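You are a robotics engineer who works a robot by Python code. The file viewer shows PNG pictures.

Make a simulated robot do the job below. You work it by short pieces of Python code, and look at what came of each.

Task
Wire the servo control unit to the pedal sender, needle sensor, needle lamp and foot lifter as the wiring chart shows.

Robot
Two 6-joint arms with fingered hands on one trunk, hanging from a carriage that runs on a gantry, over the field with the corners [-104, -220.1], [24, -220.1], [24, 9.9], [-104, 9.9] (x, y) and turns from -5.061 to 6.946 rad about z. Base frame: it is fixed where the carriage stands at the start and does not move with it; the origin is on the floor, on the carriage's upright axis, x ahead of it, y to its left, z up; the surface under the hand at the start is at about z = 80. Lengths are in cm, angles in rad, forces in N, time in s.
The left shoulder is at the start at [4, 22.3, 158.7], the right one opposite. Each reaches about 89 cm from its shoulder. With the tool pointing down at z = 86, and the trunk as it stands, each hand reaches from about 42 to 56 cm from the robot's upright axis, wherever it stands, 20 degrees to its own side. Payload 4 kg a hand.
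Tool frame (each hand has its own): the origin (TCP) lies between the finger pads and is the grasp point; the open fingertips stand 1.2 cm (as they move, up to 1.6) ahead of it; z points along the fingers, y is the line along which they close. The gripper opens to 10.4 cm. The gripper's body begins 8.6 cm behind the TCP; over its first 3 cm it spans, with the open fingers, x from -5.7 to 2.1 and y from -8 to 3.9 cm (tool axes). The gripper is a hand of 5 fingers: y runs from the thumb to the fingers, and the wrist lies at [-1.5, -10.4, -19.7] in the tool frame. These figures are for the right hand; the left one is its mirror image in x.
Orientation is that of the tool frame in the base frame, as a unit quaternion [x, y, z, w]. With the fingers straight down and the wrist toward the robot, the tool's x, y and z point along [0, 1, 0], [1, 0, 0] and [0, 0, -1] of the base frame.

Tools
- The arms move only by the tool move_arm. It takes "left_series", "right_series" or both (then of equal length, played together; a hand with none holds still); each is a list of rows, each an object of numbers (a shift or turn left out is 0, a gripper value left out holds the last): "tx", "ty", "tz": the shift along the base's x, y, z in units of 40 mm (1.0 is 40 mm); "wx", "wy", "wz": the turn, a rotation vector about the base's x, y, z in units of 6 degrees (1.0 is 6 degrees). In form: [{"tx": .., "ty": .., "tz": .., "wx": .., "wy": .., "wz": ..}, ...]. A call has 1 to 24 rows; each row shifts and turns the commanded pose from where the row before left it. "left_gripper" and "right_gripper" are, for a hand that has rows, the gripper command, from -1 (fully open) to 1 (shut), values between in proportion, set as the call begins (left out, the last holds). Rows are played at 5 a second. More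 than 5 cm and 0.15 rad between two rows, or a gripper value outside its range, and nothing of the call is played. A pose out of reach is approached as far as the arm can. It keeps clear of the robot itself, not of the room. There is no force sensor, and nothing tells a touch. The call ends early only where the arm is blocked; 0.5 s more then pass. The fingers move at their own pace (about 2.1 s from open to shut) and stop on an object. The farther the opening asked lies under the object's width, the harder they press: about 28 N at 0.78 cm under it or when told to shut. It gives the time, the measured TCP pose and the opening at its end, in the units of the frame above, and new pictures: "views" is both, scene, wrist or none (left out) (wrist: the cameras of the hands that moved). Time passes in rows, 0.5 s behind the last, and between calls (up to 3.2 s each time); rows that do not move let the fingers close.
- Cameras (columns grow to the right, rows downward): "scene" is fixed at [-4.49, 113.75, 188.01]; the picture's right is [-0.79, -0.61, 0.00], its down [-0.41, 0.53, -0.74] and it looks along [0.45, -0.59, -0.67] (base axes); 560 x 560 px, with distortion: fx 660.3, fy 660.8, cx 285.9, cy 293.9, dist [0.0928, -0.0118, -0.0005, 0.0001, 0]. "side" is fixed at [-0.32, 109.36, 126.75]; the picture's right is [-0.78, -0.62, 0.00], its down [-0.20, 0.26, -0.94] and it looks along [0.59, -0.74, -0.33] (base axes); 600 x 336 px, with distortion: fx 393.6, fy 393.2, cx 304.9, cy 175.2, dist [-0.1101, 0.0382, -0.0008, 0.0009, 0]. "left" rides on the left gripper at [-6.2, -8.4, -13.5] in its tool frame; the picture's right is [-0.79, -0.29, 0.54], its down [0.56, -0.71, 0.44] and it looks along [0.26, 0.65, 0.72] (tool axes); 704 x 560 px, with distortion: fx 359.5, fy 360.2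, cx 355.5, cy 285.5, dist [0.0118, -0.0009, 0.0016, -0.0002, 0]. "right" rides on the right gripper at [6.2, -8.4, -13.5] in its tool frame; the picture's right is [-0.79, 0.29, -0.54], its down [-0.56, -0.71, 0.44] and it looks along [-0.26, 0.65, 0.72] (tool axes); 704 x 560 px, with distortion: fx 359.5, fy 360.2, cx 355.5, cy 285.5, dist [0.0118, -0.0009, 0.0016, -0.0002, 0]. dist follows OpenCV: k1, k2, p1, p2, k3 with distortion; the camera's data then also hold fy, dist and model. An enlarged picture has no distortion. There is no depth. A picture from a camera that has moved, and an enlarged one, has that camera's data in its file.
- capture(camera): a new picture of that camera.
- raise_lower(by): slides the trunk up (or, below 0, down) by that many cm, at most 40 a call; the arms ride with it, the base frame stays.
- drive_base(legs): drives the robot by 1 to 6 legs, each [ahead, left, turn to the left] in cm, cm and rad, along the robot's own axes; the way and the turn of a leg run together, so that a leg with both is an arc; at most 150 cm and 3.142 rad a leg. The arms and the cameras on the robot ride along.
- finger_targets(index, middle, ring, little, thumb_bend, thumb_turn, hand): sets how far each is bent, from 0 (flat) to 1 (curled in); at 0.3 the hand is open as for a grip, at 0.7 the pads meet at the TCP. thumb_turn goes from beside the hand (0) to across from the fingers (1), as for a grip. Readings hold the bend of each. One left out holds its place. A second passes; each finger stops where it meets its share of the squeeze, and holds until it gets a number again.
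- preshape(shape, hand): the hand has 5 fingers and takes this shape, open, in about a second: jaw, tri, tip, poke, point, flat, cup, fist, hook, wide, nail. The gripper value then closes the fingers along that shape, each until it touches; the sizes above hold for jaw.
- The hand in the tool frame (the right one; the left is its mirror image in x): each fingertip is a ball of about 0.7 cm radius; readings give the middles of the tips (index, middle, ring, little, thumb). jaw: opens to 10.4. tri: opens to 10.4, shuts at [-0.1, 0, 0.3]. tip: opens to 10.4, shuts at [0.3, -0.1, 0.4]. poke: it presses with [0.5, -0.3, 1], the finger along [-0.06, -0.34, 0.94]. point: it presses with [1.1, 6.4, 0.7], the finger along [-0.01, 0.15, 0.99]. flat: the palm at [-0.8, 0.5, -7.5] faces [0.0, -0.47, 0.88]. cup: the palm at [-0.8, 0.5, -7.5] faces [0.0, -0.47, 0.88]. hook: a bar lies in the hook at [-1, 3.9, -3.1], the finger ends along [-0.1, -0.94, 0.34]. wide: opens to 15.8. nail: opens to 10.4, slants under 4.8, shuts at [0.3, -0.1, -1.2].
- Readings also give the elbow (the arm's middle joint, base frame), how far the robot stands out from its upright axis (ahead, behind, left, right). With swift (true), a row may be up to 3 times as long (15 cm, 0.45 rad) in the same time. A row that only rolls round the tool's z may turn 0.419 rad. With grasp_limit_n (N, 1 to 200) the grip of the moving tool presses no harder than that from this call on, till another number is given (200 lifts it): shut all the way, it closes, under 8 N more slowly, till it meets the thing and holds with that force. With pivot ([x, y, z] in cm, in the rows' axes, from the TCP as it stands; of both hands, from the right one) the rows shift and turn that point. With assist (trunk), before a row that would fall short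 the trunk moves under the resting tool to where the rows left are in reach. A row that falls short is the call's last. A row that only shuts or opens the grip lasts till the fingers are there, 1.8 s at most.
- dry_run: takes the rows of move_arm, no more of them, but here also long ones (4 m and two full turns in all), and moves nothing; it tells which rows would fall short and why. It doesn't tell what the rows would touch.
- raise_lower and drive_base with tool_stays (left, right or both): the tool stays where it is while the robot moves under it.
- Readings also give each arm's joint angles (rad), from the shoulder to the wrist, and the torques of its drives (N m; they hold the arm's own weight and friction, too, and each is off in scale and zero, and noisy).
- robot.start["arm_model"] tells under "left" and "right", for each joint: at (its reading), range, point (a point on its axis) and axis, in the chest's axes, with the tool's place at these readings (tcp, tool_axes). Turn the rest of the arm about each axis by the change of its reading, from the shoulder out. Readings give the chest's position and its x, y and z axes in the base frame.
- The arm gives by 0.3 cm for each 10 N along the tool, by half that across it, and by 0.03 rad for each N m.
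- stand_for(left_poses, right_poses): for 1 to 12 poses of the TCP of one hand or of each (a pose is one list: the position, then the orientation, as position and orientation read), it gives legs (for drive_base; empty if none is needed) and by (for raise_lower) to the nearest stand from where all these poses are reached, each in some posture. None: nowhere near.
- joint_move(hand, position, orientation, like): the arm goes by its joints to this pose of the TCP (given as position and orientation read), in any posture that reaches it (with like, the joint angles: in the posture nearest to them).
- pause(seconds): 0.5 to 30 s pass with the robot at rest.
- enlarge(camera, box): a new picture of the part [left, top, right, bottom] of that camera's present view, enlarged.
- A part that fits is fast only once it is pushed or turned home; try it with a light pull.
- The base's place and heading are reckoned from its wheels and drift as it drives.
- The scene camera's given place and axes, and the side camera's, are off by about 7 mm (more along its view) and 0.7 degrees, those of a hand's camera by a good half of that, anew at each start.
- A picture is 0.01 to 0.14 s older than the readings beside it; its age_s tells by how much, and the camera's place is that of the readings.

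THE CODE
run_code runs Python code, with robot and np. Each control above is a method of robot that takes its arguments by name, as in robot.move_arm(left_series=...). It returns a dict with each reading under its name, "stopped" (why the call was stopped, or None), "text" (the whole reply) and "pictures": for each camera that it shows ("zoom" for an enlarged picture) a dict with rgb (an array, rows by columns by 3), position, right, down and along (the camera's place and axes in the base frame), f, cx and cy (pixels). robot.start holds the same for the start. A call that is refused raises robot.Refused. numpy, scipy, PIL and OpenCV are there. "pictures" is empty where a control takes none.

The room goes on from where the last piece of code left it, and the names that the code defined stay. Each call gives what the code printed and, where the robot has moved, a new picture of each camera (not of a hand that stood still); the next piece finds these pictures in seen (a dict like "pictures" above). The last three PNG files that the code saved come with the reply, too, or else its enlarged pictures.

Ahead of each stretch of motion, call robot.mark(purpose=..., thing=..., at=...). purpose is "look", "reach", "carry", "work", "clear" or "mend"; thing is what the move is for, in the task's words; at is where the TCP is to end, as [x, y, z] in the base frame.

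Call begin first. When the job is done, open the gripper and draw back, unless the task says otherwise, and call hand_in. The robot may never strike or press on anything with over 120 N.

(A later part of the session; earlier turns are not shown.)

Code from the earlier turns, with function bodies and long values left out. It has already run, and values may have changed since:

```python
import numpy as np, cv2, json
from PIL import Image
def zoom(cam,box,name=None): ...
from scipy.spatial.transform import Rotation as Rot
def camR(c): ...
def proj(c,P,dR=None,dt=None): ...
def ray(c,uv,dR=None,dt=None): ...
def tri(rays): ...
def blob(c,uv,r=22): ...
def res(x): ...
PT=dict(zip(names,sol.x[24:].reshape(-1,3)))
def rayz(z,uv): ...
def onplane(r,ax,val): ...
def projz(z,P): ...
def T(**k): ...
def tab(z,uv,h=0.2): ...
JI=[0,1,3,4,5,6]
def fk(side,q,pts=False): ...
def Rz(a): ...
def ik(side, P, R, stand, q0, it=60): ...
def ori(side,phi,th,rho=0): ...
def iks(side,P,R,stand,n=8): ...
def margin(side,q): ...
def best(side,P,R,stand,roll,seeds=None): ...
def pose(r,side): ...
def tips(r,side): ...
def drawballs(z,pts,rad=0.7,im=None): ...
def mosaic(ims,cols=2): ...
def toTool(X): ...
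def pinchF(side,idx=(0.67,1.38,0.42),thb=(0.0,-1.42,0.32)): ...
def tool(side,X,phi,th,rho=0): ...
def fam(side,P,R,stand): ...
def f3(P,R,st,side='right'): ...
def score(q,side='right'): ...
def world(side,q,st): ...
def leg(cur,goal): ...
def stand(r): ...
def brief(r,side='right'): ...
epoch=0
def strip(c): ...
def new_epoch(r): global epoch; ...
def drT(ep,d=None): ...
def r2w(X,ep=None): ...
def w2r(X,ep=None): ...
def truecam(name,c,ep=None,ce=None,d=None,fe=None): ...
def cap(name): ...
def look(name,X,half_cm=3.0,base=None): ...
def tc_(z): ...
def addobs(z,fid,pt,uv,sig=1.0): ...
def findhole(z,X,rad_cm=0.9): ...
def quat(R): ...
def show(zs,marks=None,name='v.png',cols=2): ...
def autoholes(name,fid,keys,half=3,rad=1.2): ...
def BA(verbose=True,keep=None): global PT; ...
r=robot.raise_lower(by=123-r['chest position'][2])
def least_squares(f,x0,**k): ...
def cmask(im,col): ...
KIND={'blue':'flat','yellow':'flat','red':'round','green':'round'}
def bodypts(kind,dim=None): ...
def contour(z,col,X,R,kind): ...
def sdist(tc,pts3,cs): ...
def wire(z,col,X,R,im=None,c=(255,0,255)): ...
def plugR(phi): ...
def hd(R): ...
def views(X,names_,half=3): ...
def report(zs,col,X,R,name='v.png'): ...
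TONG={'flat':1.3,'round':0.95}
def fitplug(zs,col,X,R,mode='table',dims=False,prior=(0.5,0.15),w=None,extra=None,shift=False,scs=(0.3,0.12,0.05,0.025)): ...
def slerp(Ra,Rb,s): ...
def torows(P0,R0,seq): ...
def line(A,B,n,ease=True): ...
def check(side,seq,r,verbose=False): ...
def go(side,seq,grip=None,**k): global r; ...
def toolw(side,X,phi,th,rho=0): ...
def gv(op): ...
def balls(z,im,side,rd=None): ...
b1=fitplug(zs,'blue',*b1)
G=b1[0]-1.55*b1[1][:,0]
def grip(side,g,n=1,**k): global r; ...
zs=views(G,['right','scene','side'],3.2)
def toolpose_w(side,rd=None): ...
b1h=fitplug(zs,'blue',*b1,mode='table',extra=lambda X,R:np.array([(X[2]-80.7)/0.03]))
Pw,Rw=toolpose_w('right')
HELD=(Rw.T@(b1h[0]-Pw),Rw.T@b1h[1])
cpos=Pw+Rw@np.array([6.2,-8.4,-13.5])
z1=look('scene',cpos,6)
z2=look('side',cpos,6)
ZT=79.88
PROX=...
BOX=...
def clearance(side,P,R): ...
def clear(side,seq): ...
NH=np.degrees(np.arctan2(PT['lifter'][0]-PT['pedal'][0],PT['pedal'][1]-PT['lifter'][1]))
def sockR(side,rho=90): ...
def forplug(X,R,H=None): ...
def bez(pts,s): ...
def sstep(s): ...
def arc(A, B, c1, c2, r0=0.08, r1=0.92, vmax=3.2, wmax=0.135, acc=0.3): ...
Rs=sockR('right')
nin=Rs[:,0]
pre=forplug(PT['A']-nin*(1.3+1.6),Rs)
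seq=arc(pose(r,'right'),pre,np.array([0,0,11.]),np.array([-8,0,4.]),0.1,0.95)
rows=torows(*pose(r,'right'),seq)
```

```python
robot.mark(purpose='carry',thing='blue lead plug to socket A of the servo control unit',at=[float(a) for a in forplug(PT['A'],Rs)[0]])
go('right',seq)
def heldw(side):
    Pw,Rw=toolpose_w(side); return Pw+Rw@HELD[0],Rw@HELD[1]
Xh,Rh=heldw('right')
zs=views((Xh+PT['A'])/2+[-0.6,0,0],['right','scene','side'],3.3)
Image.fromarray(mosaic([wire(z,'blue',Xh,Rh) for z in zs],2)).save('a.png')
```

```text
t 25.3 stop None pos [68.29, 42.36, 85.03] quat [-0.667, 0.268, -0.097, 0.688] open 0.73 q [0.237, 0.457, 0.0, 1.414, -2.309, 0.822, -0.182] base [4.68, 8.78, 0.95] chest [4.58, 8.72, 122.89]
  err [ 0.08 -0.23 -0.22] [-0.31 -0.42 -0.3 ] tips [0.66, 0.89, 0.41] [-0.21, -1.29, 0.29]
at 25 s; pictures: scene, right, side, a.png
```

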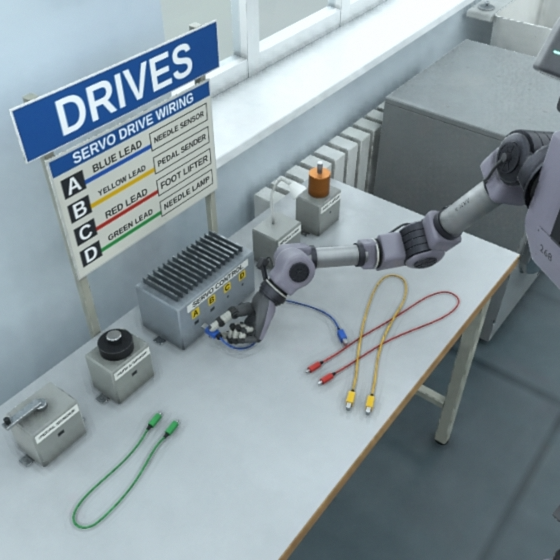

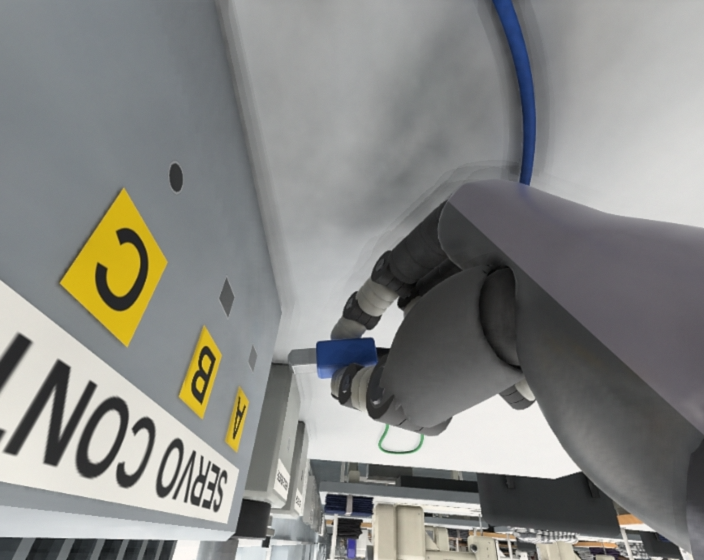

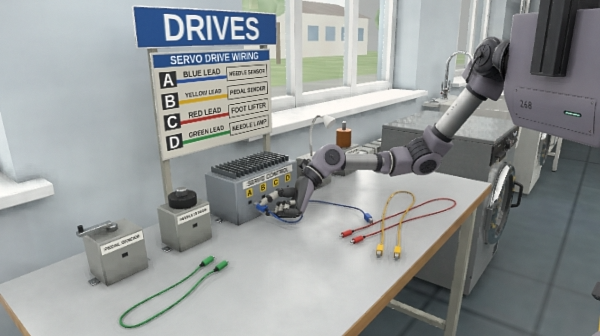

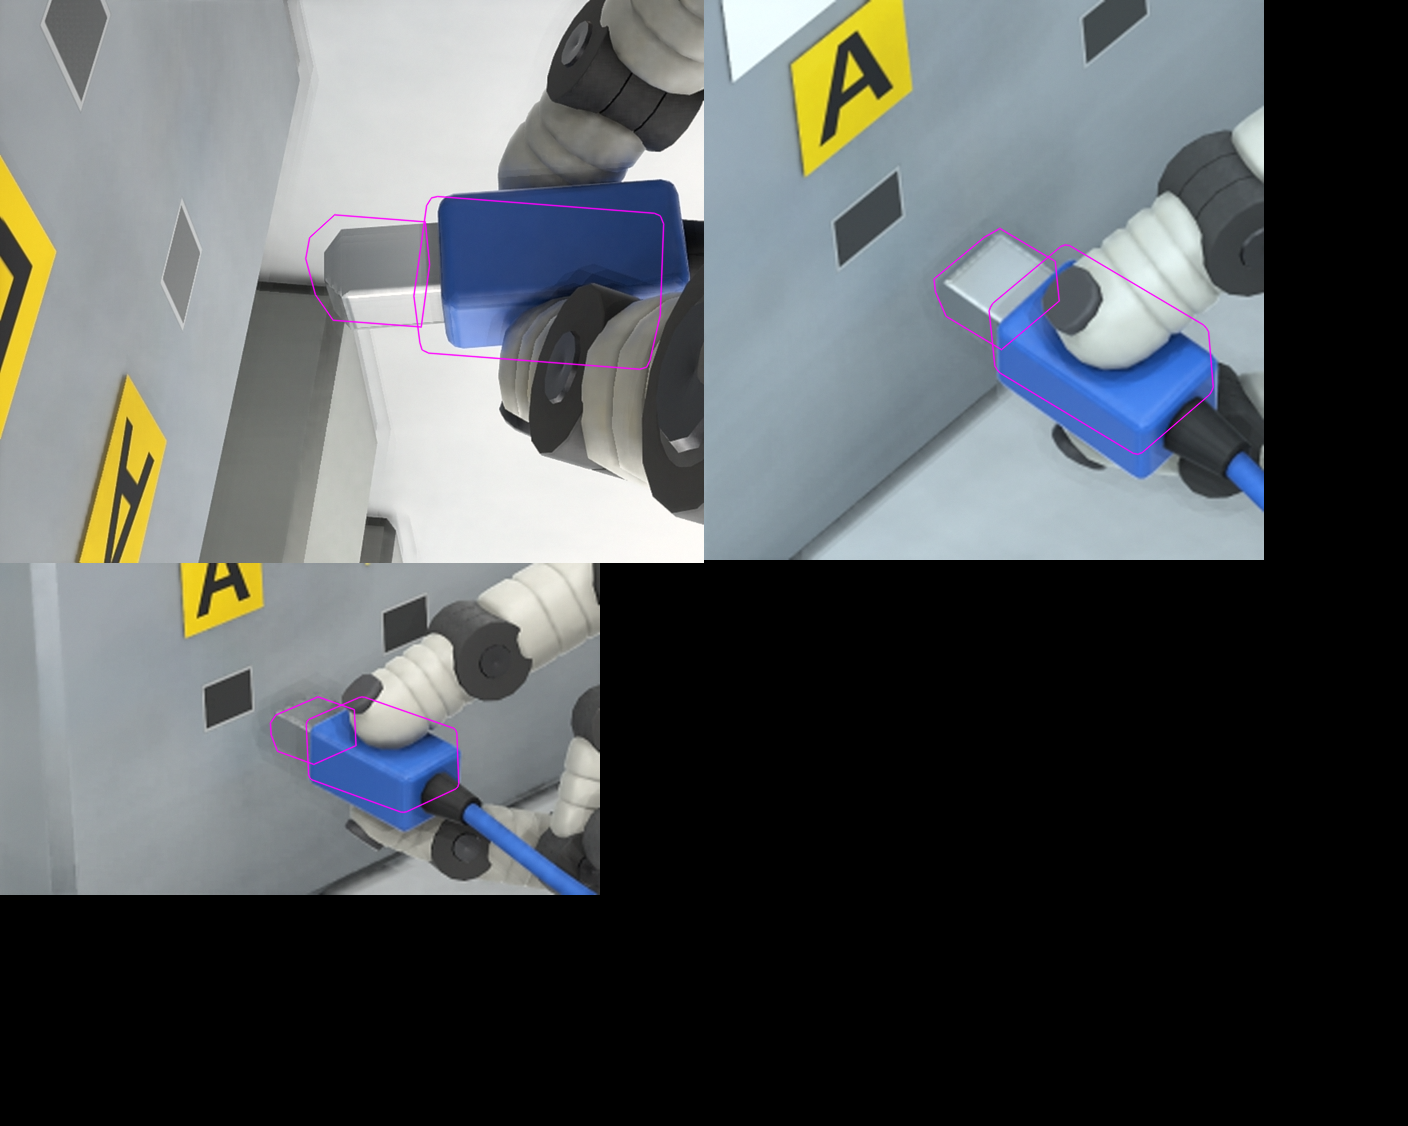

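```python
def diagc(c):
    c=[np.r_[p,1.] for p in c]; x=np.cross(np.cross(c[0],c[2]),np.cross(c[1],c[3])); return x[:2]/x[2]
uA=diagc([(181,201),(201,252),(183,328),(163,279)]); addobs(zs[0],'r4','A',uA,1.0)
c=cap('right'); zC=look('right',PT['C'],1.5,c); zB=look('right',PT['B'],1.5,c)
uv,u=findhole(zC,PT['C']); print(uv,u); addobs(zC,'r4','C',uv,2.0)
BA()
def anchor(z,X,uv):
    z2=dict(z); u=proj(tc_(z),X); z2['cx']=z['cx']+uv[0]-u[0]; z2['cy']=z['cy']+uv[1]-u[1]; print(z['name'],'anchor shift px',np.array(uv)-u); return z2
za=[anchor(zs[0],PT['A'],uA)]+[anchor(z,PT['A'],findhole(z,PT['A'])[0]) for z in zs[1:]]
Xf,Rf=fitplug(za,'blue',Xh,Rh,mode='free',w=[1,.8,.6])
def rel(X,R,key,Rt,kind='flat'):
    tip=X+R[:,0]*TONG[kind]; N=Rz(np.radians(NH)); e=Rot.from_matrix(R@Rt.T).as_rotvec()
    print('tip rel socket',N.T@(tip-PT[key]),'front',N.T@(X-PT[key]),'rot err deg (roll,pitch,yaw)',np.degrees(e))
rel(Xf,Rf,'A',Rs)
Image.fromarray(mosaic([wire(z,'blue',Xf,Rf) for z in za],2)).save('a.png')
```

```text
[354.51 235.64] [349.94 282.74]
rms 0.38 worst [('side0', 'sc_lampL', [-0.4, -1.2]), ('right0', '@ri', [0.7, -1.0]), ('r2', 'g2tip', [-0.2, 1.0]), ('scene0', 'sc_lampL', [-0.1, 1.0])]
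scene [-0.16  0.43 -0.21] [ 0.14 -0.52  0.83]
side [ 0.23 -0.2   0.2 ] [-0.44  0.37 -0.52]
left [ 0.16  0.04 -0.04] [-0.08 -0.06 -0.19]
right [-0.43  0.16  0.32] [-0.09  0.01 -0.19]
drift 1 [-0.02 -0.09] 0.03
{'pedal': [72.85, 79.15, 85.32], 'sensor': [72.95, 61.12, 85.32], 'A': [73.04, 42.88, 85.31], 'B': [73.06, 37.67, 85.31], 'C': [73.07, 32.45, 85.31], 'D': [73.1, 27.25, 85.31], 'lamp': [73.17, 9.01, 85.31], 'lifter': [73.26, -9.03, 85.31], 'sc_ctlL': [79.53, 48.62, 80.19]}
right anchor shift px [ 0.27 -2.15]
scene anchor shift px [1.26 1.19]
side anchor shift px [0.4  1.01]
tip rel socket [-1.77 -0.04  0.07] front [-3.05 -0.06 -0.14] rot err deg (roll,pitch,yaw) [-2.32 -9.11  0.65]
at 25 s; pictures: a.png
```

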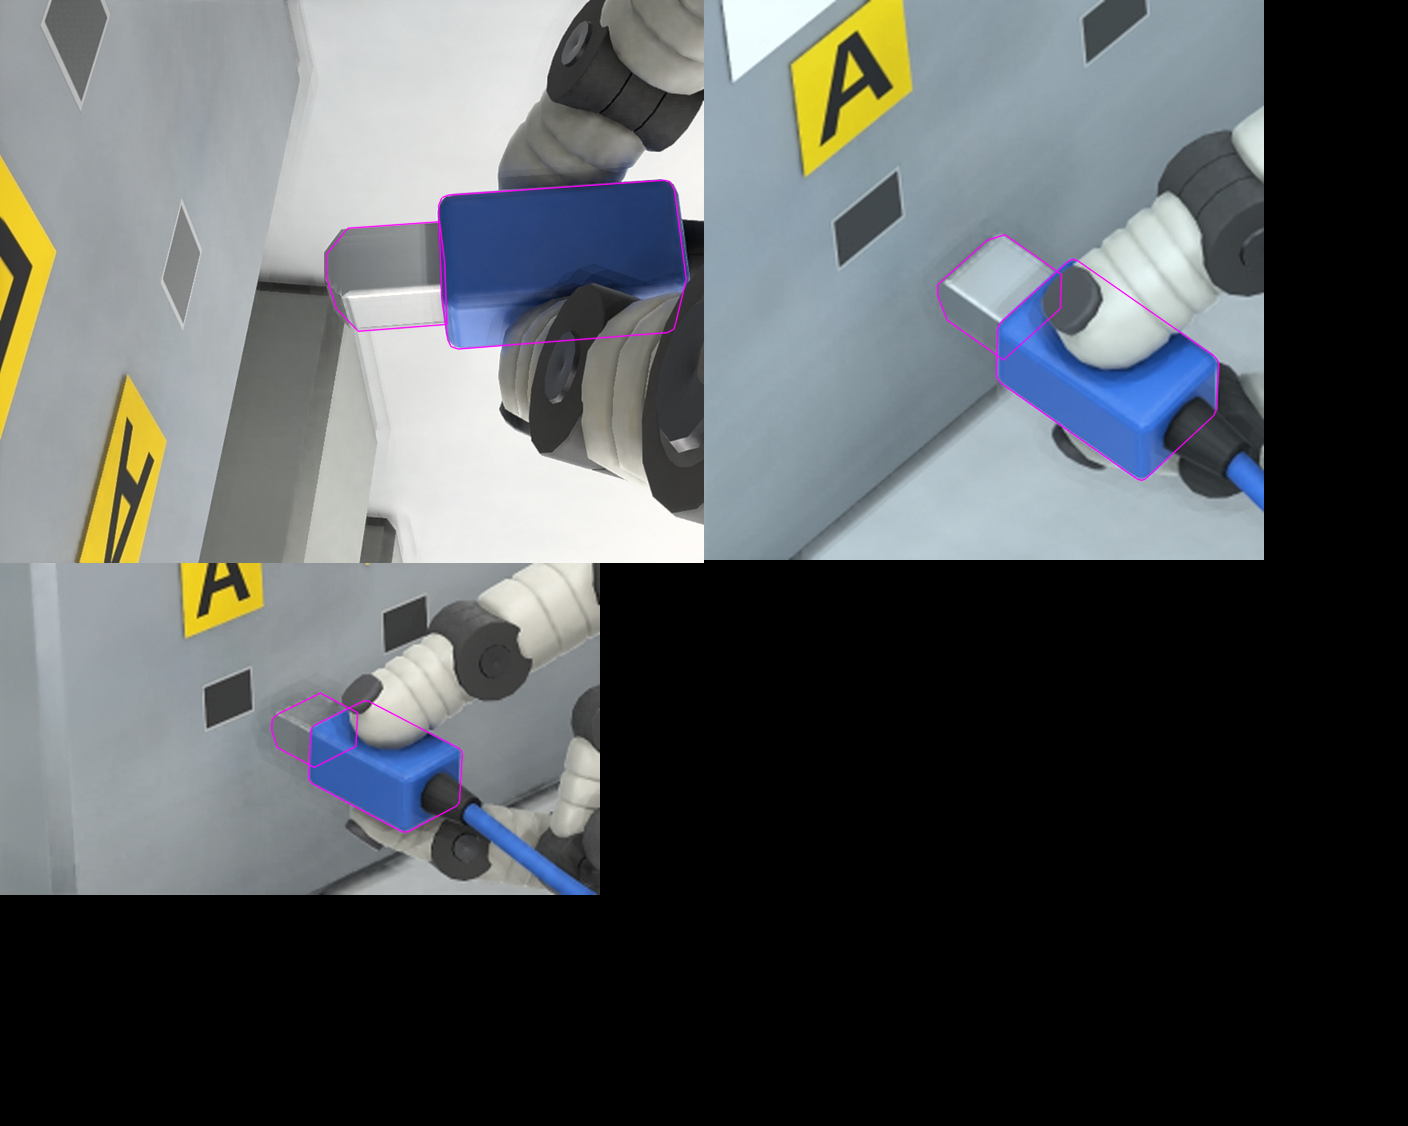

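```python
def setheld(side,X,R):
    global HELD
    Pw,Rw=toolpose_w(side); HELD=(Rw.T@(X-Pw),Rw.T@R)
setheld('right',Xf,Rf)
cr=np.array([-0.79,0.29,-0.54]);cd=np.array([-0.56,-0.71,0.44]);ca=np.array([-0.26,0.65,0.72])
HOUS=np.array([np.array([6.2,-8.4,-13.5])+a*cr+b*cd-c_*ca for a in(-1.05,1.05) for b in(-1.05,1.05) for c_ in(0.1,1.5,3.0)])
def hous(side,P,R):
    A,t=drT(epoch); h=HOUS*([1,1,1] if side=='right' else [-1,1,1]); X=(P+h@R.T)@A.T+t; o=np.full(len(X),99.)
    for x0,x1,y0,y1,zt in BOX:
        d=np.maximum.reduce([x0-X[:,0],X[:,0]-x1,y0-X[:,1],X[:,1]-y1,X[:,2]-zt]); o=np.minimum(o,d)
    return o.min().round(2),X[o.argmin()]
def rot(rx=0,ry=0,rz=0): return Rot.from_rotvec(np.radians([rx,ry,rz])).as_matrix()
for e in [(0,0,0),(0,-2,0),(0,-2,-2),(0,-1,-3),(0,0,-4)]:
    T_=forplug(PT['A'],rot(*e)@Rs); print(e,hous('right',*T_),np.round(clearance('right',*T_),2))
```

```text
(0, 0, 0) (np.float64(-0.62), array([73.67, 24.83, 91.65])) [ 1.71  2.   -0.64 16.  ]
(0, -2, 0) (np.float64(-0.4), array([73.45, 24.83, 91.67])) [ 1.53  2.   -0.41 17.  ]
(0, -2, -2) (np.float64(0.17), array([72.88, 23.56, 92.49])) [1.53 2.   0.03 1.  ]
(0, -1, -3) (np.float64(0.35), array([72.7 , 27.16, 92.63])) [1.62 2.   0.01 1.  ]
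(0, 0, -4) (np.float64(0.5), array([72.55, 27.16, 92.63])) [ 1.71  2.   -0.01  1.  ]
at 25 s; pictures: none, as the robot has not moved
```

```python
def attip(key,gap,Rp,kind='flat',off=(0,0)):
    N=Rz(np.radians(NH)); return forplug(PT[key]+N@np.array([-gap,off[0],off[1]])-Rp[:,0]*TONG[kind],Rp)
def measure(side,col,key,Rt,uh=None,cams_=('scene','side'),half=3.0,name='a.png',anch=None):
    global zs,za,Xf,Rf
    Xh,Rh=heldw(side); zs=views((Xh+PT[key])/2+[-0.8,0,0],[side]+list(cams_),half); za=[]
    for z in zs:
        uv=findhole(z,PT[key],0.35)[0] if (anch and z['name'] in anch) else None
        za.append(z if uv is None else anchor(z,PT[key],uv))
    Xf,Rf=fitplug(za,col,Xh,Rh,mode='free',w=[1,.8,.6][:len(za)]); rel(Xf,Rf,key,Rt,KIND[col])
    print('moved in hand',Xf-Xh,np.degrees(Rot.from_matrix(Rf@Rh.T).as_rotvec()))
    ims=[]
    for z in za:
        im=wire(z,col,Xf,Rf); N=Rz(np.radians(NH))
        if KIND[col]=='flat': o=np.array([[0,.66,.46],[0,-.66,.46],[0,-.66,-.46],[0,.66,-.46]])
        else: a=np.linspace(0,2*np.pi,16,endpoint=False); o=np.c_[0*a,.29*np.cos(a),.29*np.sin(a)]
        cv2.polylines(im,[(proj(tc_(z),PT[key]+o@N.T)*8).astype(np.int32)],True,(0,255,255),1,cv2.LINE_AA,3); ims.append(im)
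    Image.fromarray(mosaic(ims,2)).save(name)
Rp=rot(0,-0.5,-2)@Rs
go('right',line(pose(r,'right'),attip('A',0.35,Rp),5))
measure('right','blue','A',Rs)
```

```text
t 26.6 stop None pos [69.71, 42.44, 85.5] quat [-0.652, 0.334, -0.053, 0.679] open 0.74 q [0.29, 0.475, 0.0, 1.333, -2.187, 0.86, -0.14] base [4.68, 8.78, 0.95] chest [4.6, 8.72, 122.89]
  err [ 0.04 -0.11  0.1 ] [0.14 0.1  0.49] tips [0.66, 0.89, 0.41] [-0.33, -1.3, 0.2]
tip rel socket [-0.34  0.04  0.09] front [-1.64  0.06  0.06] rot err deg (roll,pitch,yaw) [-0.72 -1.57 -0.66]
moved in hand [-0.04  0.11 -0.03] [-0.88 -1.17  0.85]
at 27 s; pictures: scene, right, side, a.png
```

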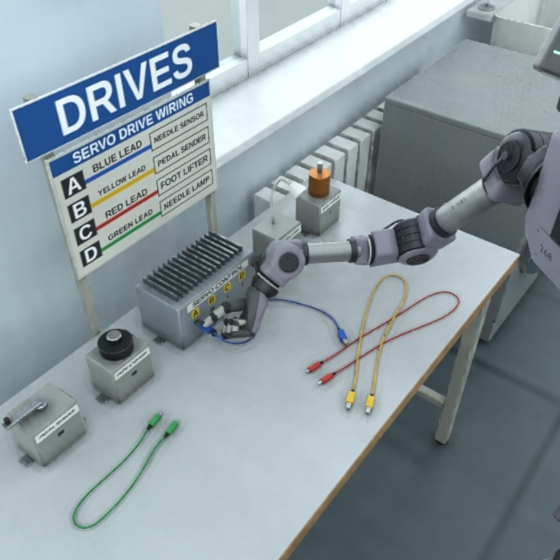

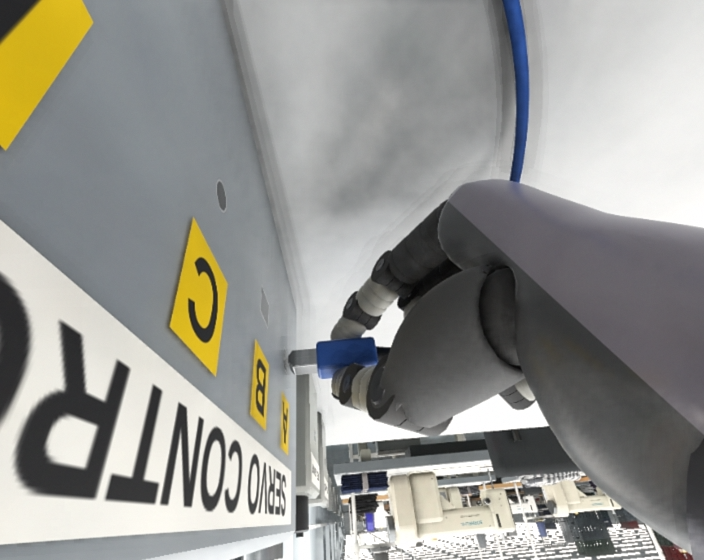

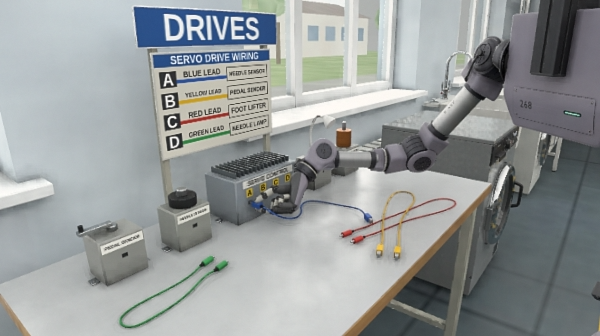

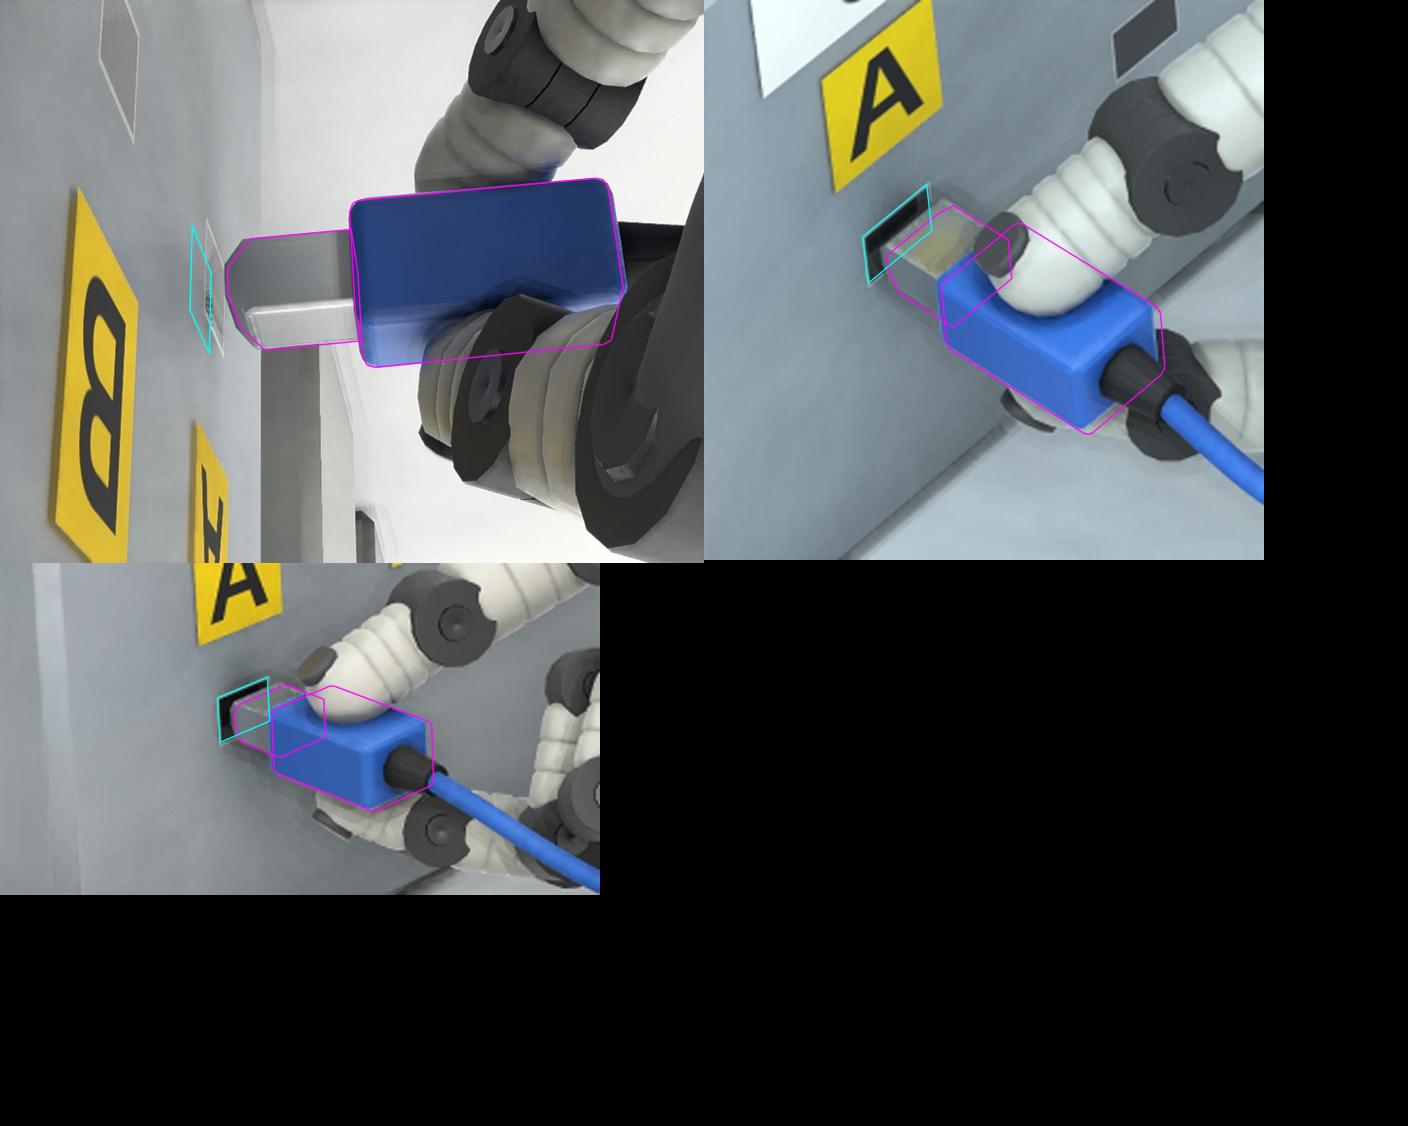

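```python
def refit(col,key,Rt,uvs,name=None):
    global za,Xf,Rf
    za=[z if uv is None else anchor(z,PT[key],uv) for z,uv in zip(zs,uvs)]
    Xf,Rf=fitplug(za,col,Xf,Rf,mode='free',w=[1,.8,.6][:len(za)],scs=(0.2,0.1,0.05,0.025)); rel(Xf,Rf,key,Rt,KIND[col])
    if name: Image.fromarray(mosaic([wire(z,col,Xf,Rf) for z in za],2)).save(name)
refit('blue','A',Rs,[(215,289),None,None],'a.png')
setheld('right',Xf,Rf); print(HELD)
for e in [(0,-1,-1),(0,-1,-2),(0,-1,-3)]:
    T_=forplug(PT['A'],rot(*e)@Rs); print(e,hous('right',*T_))
```

```text
right anchor shift px [14.41 -1.11]
tip rel socket [-0.2   0.03  0.1 ] front [-1.5   0.04  0.06] rot err deg (roll,pitch,yaw) [-1.42 -1.72 -0.65]
(array([ 1.22, -0.48,  1.43]), array([[ 0.76, -0.42,  0.49],
       [-0.39, -0.91, -0.16],
       [ 0.52, -0.07, -0.85]]))
(0, -1, -1) (np.float64(-0.06), array([73.11, 23.28, 91.98]))
(0, -1, -2) (np.float64(0.26), array([72.79, 26.87, 92.23]))
(0, -1, -3) (np.float64(0.49), array([72.56, 25.68, 92.96]))
at 27 s; pictures: a.png
```

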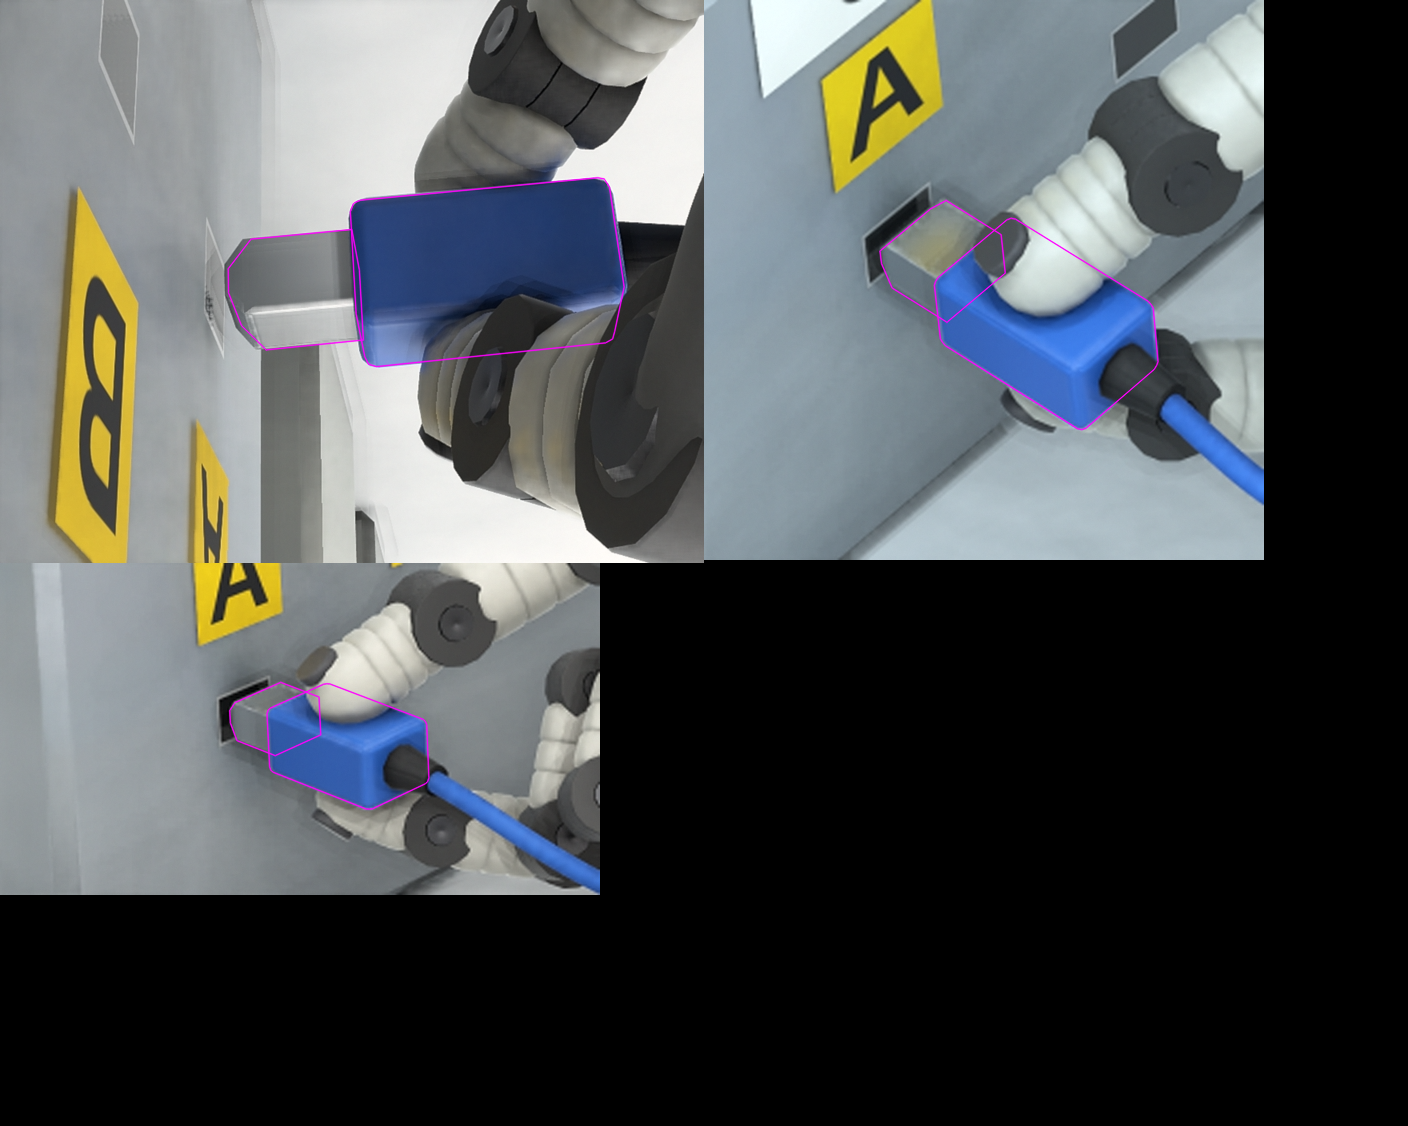

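```python
def insert(side,key,kind,e0=(0,0,0),e1=(0,0,0),over=0.25,Rt=None,n=7,gap0=0.08):
    Rt=Rs if Rt is None else Rt; L=TONG[kind]
    A0=attip(key,gap0,rot(*e0)@Rt,kind); seq=line(pose(r,side),A0,2,False)
    for s in np.arange(1,n+1)/n:
        e=np.array(e0)*(1-s)+np.array(e1)*s; Rp=rot(*e)@Rt; d=-gap0+(gap0+L+over)*s
        seq.append(attip(key,-d,Rp,kind) if d<0.4 else forplug(PT[key]+nin*(d-L)+ (Rp[:,0]-nin)*(-(L-d*0.7)),Rp))
    return seq
robot.mark(purpose='work',thing='push the blue plug home in socket A',at=[float(a) for a in forplug(PT['A'],Rs)[0]])
seq=insert('right','A','flat',(0,-1,-1.2),(0,-1,-2.8))
print([ (s[0]-pose(r,'right')[0]).round(2).tolist() for s in seq])
go('right',seq)
measure('right','blue','A',Rs)
```

```text
[[0.06, -0.0, -0.04], [0.12, -0.0, -0.07], [0.35, 0.01, -0.07], [0.58, 0.03, -0.07], [0.81, 0.03, -0.07], [1.04, 0.03, -0.06], [1.28, 0.04, -0.06], [1.51, 0.04, -0.06], [1.74, 0.04, -0.05]]
t 28.8 stop None pos [70.74, 42.48, 84.98] quat [-0.635, 0.355, -0.055, 0.684] open 0.55 q [0.305, 0.469, 0.0, 1.281, -2.157, 0.812, -0.148] base [4.67, 8.78, 0.95] chest [4.4, 8.7, 122.9]
  err [-0.71 -0.   -0.47] [ 0.3  0.5 -0.2] tips [0.66, 0.89, 0.41] [-0.72, -0.82, 0.1]
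tip rel socket [0.34 0.11 0.1 ] front [-0.91  0.14 -0.22] rot err deg (roll,pitch,yaw) [ -0.73 -14.36  -1.41]
moved in hand [-0.46  0.14  0.26] [ -1.39 -13.84   1.54]
at 29 s; pictures: scene, right, side, a.png
```

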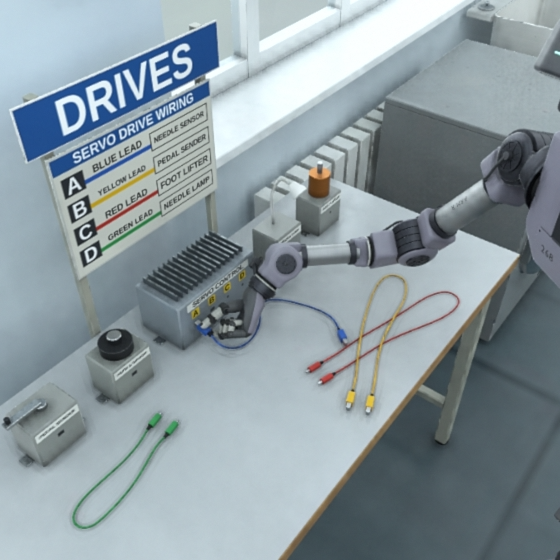

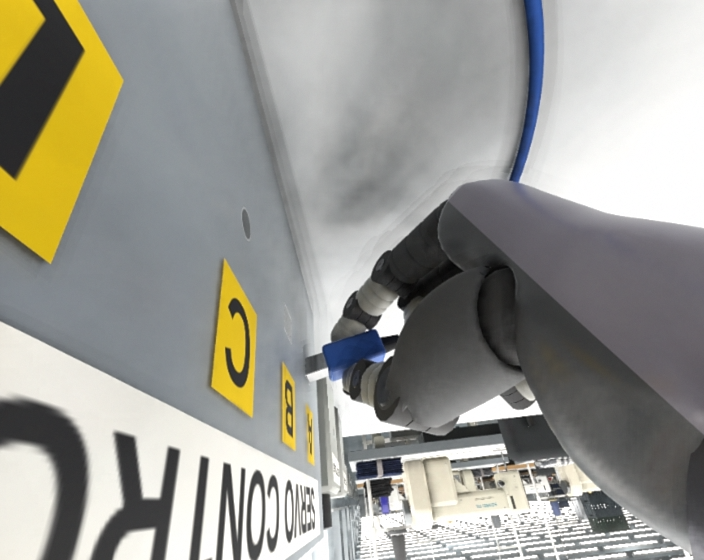

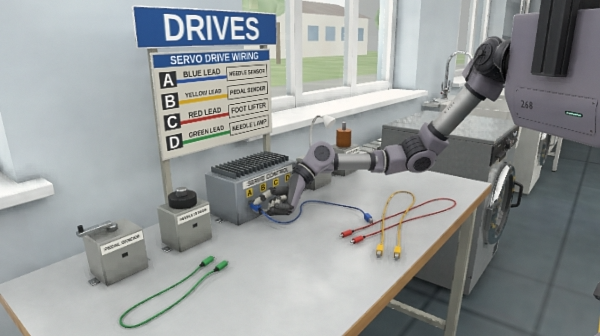

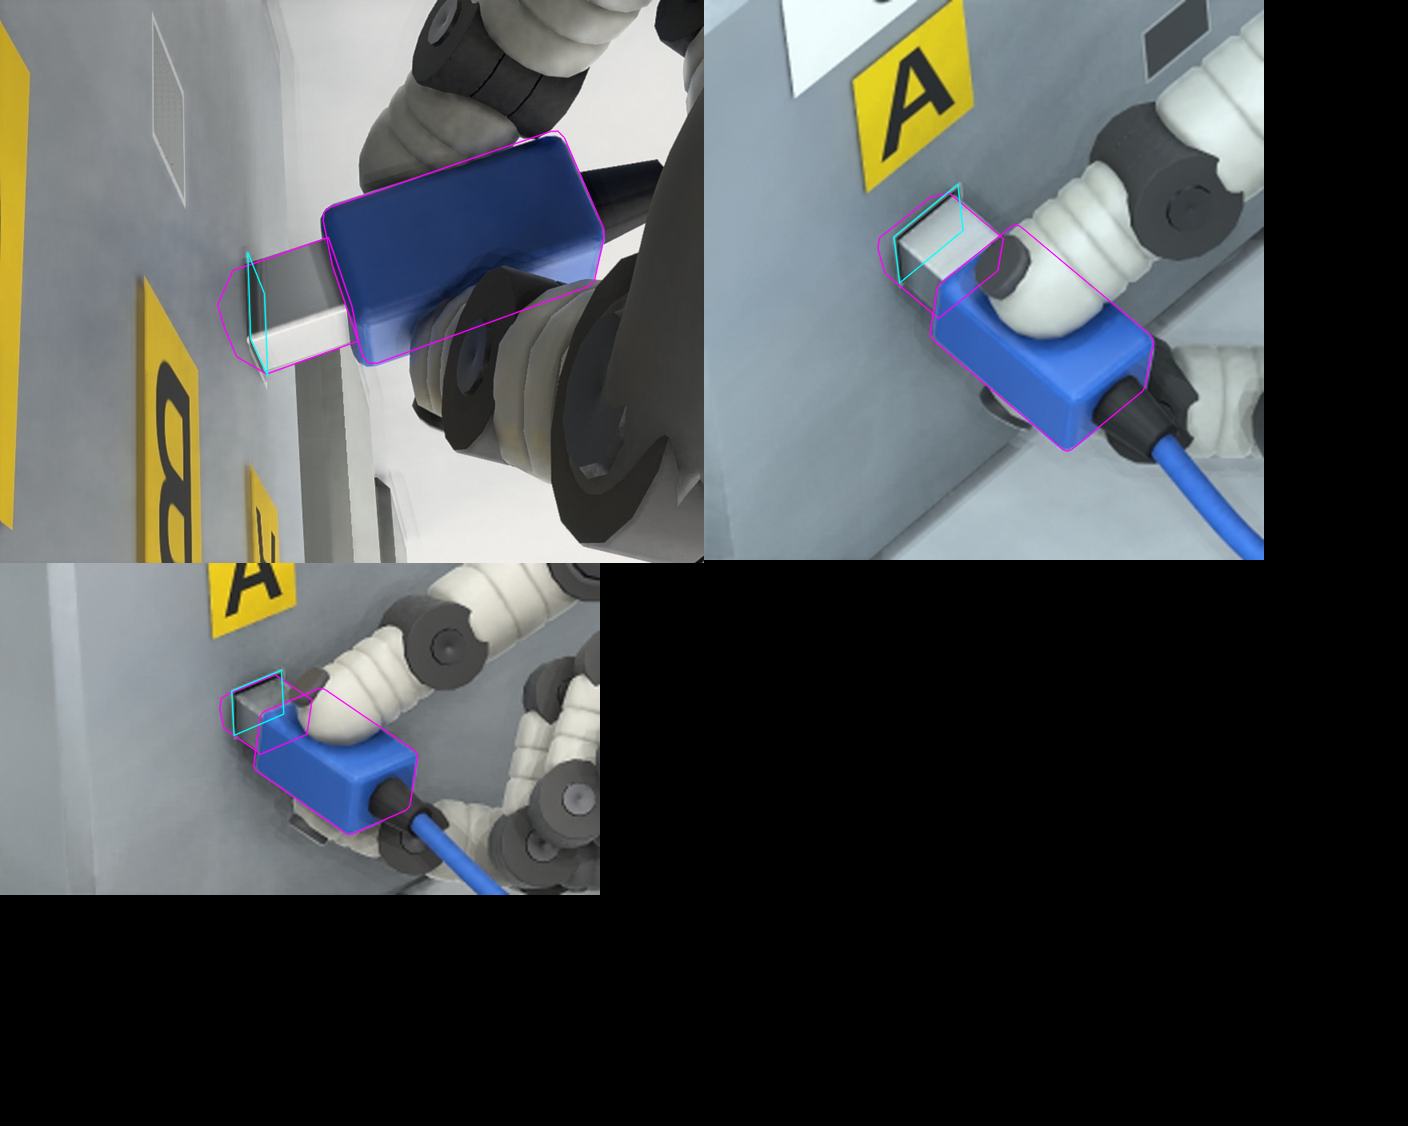

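```python
r_load=r; print(r['right_bend'],r['right_joint torques'])
robot.mark(purpose='mend',thing='blue plug stuck askew in socket A: ease off and straighten',at=[69.9,42.5,85.4])
P,R=pose(r,'right')
go('right',line((P,R),(P+[-1.0,0,0],R),4))
print(r['right_bend'],r['right_joint torques'])
def wrench(side,ra,rb):
    q=np.array(ra[side+'_joint angles']); p,Rt,o,a=fk(side,q,True); J=np.cross(a,p-o)[JI]/100
    dt=(np.array(ra[side+'_joint torques'])-np.array(rb[side+'_joint torques']))[JI]
    F=np.linalg.lstsq(J,dt,rcond=None)[0]; print('dtau',dt,'force by hand',Rz(stand(ra)[2])@F,'resid',dt-J@F)
wrench('right',r_load,r)
measure('right','blue','A',Rs)
```

```text
[0.69, 1.0, 1.0, 1.0, 0.66, 1.0] [13.25, 18.96, -0.98, 7.23, 0.31, -1.9, 0.17]
t 30.3 stop None pos [70.38, 42.78, 85.38] quat [-0.635, 0.353, -0.058, 0.685] open 0.52 q [0.295, 0.464, 0.0, 1.312, -2.187, 0.815, -0.119] base [4.68, 8.78, 0.95] chest [4.7, 8.77, 122.9]
  err [0.64 0.3  0.4 ] [-0.06 -0.42 -0.08] tips [0.66, 0.89, 0.41] [-0.29, -1.25, 0.11]
[0.69, 1.0, 1.0, 1.0, 0.66, 1.0] [11.27, 12.89, -1.64, 8.65, 0.79, -0.7, 0.06]
dtau [ 1.98  6.07 -1.42 -0.48 -1.2   0.11] force by hand [ 9.79 -4.73  1.8 ] resid [ 0.16  0.07 -0.16  0.25  0.45 -0.12]
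tip rel socket [ 0.34  0.04 -0.01] front [-0.96  0.17  0.03] rot err deg (roll,pitch,yaw) [ 1.62  1.78 -5.65]
moved in hand [-0.14 -0.14  0.11] [ 1.47  2.66 -2.54]
at 31 s; pictures: scene, right, side, a.png
```

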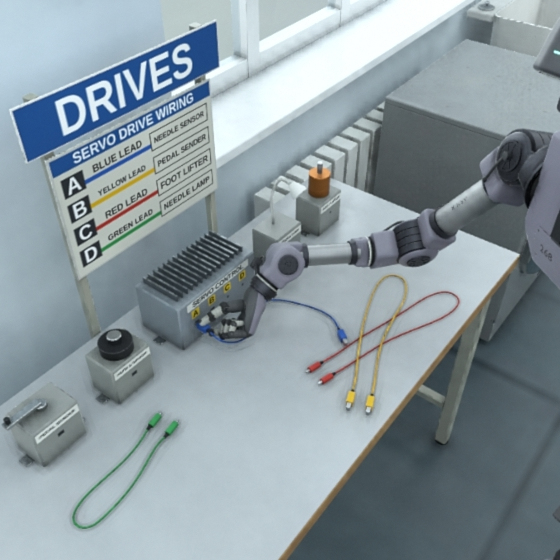

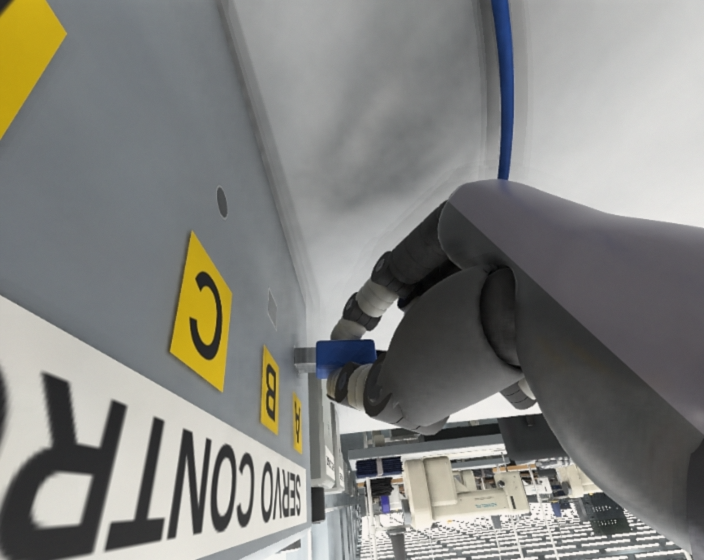

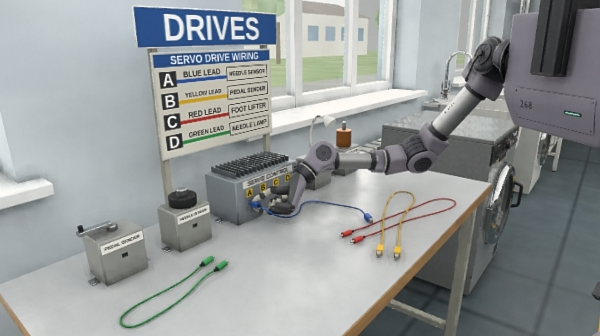

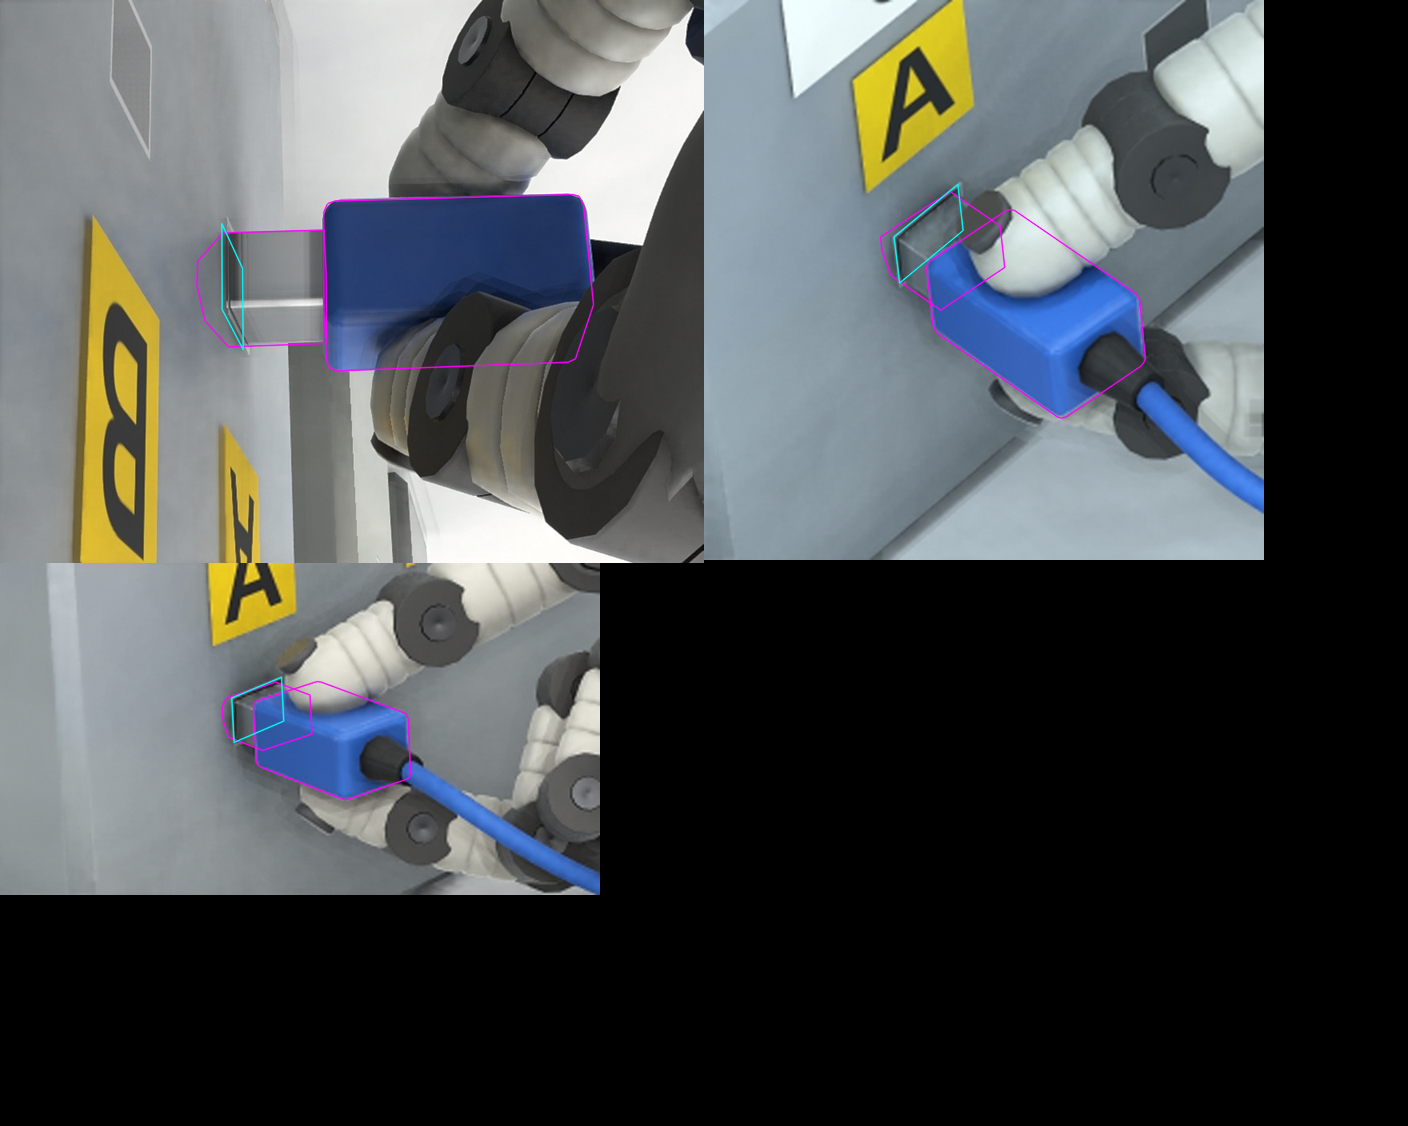

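```python
r_free=r
def nudge(side,d,w=(0,0,0),n=5,**k):
    global r
    row=dict(zip(('tx','ty','tz','wx','wy','wz'),[float(a) for a in np.r_[np.array(d)/4/n,np.array(w)/6/n]]))
    r=robot.move_arm(**{side+'_series':[row]*n},**k); brief(r,side); print('  tips',r[side+'_fingertips'][0],r[side+'_fingertips'][4])
robot.mark(purpose='work',thing='push the blue plug home in socket A',at=[71.4,42.5,85.35])
nudge('right',[0.95,-0.05,0.42],n=6)
wrench('right',r,r_free)
measure('right','blue','A',Rs)
```

```text
t 32.1 stop None pos [70.78, 42.56, 85.46] quat [-0.637, 0.353, -0.055, 0.683] open 0.53 q [0.307, 0.476, 0.0, 1.295, -2.166, 0.826, -0.133] base [4.67, 8.78, 0.95] chest [4.7, 8.79, 122.78]
  tips [0.63, 0.77, 0.43] [-0.29, -1.25, 0.11]
dtau [ 1.33  6.98 -0.77 -0.1  -1.01 -0.02] force by hand [  6.46 -10.54   4.79] resid [ 0.15  0.08 -0.22  0.43  0.38 -0.26]
tip rel socket [0.74 0.03 0.01] front [-0.56  0.07  0.01] rot err deg (roll,pitch,yaw) [ 0.59 -0.05 -1.81]
moved in hand [-0.14 -0.03  0.01] [0.55 0.54 0.98]
at 32 s; pictures: scene, right, side, a.png
```

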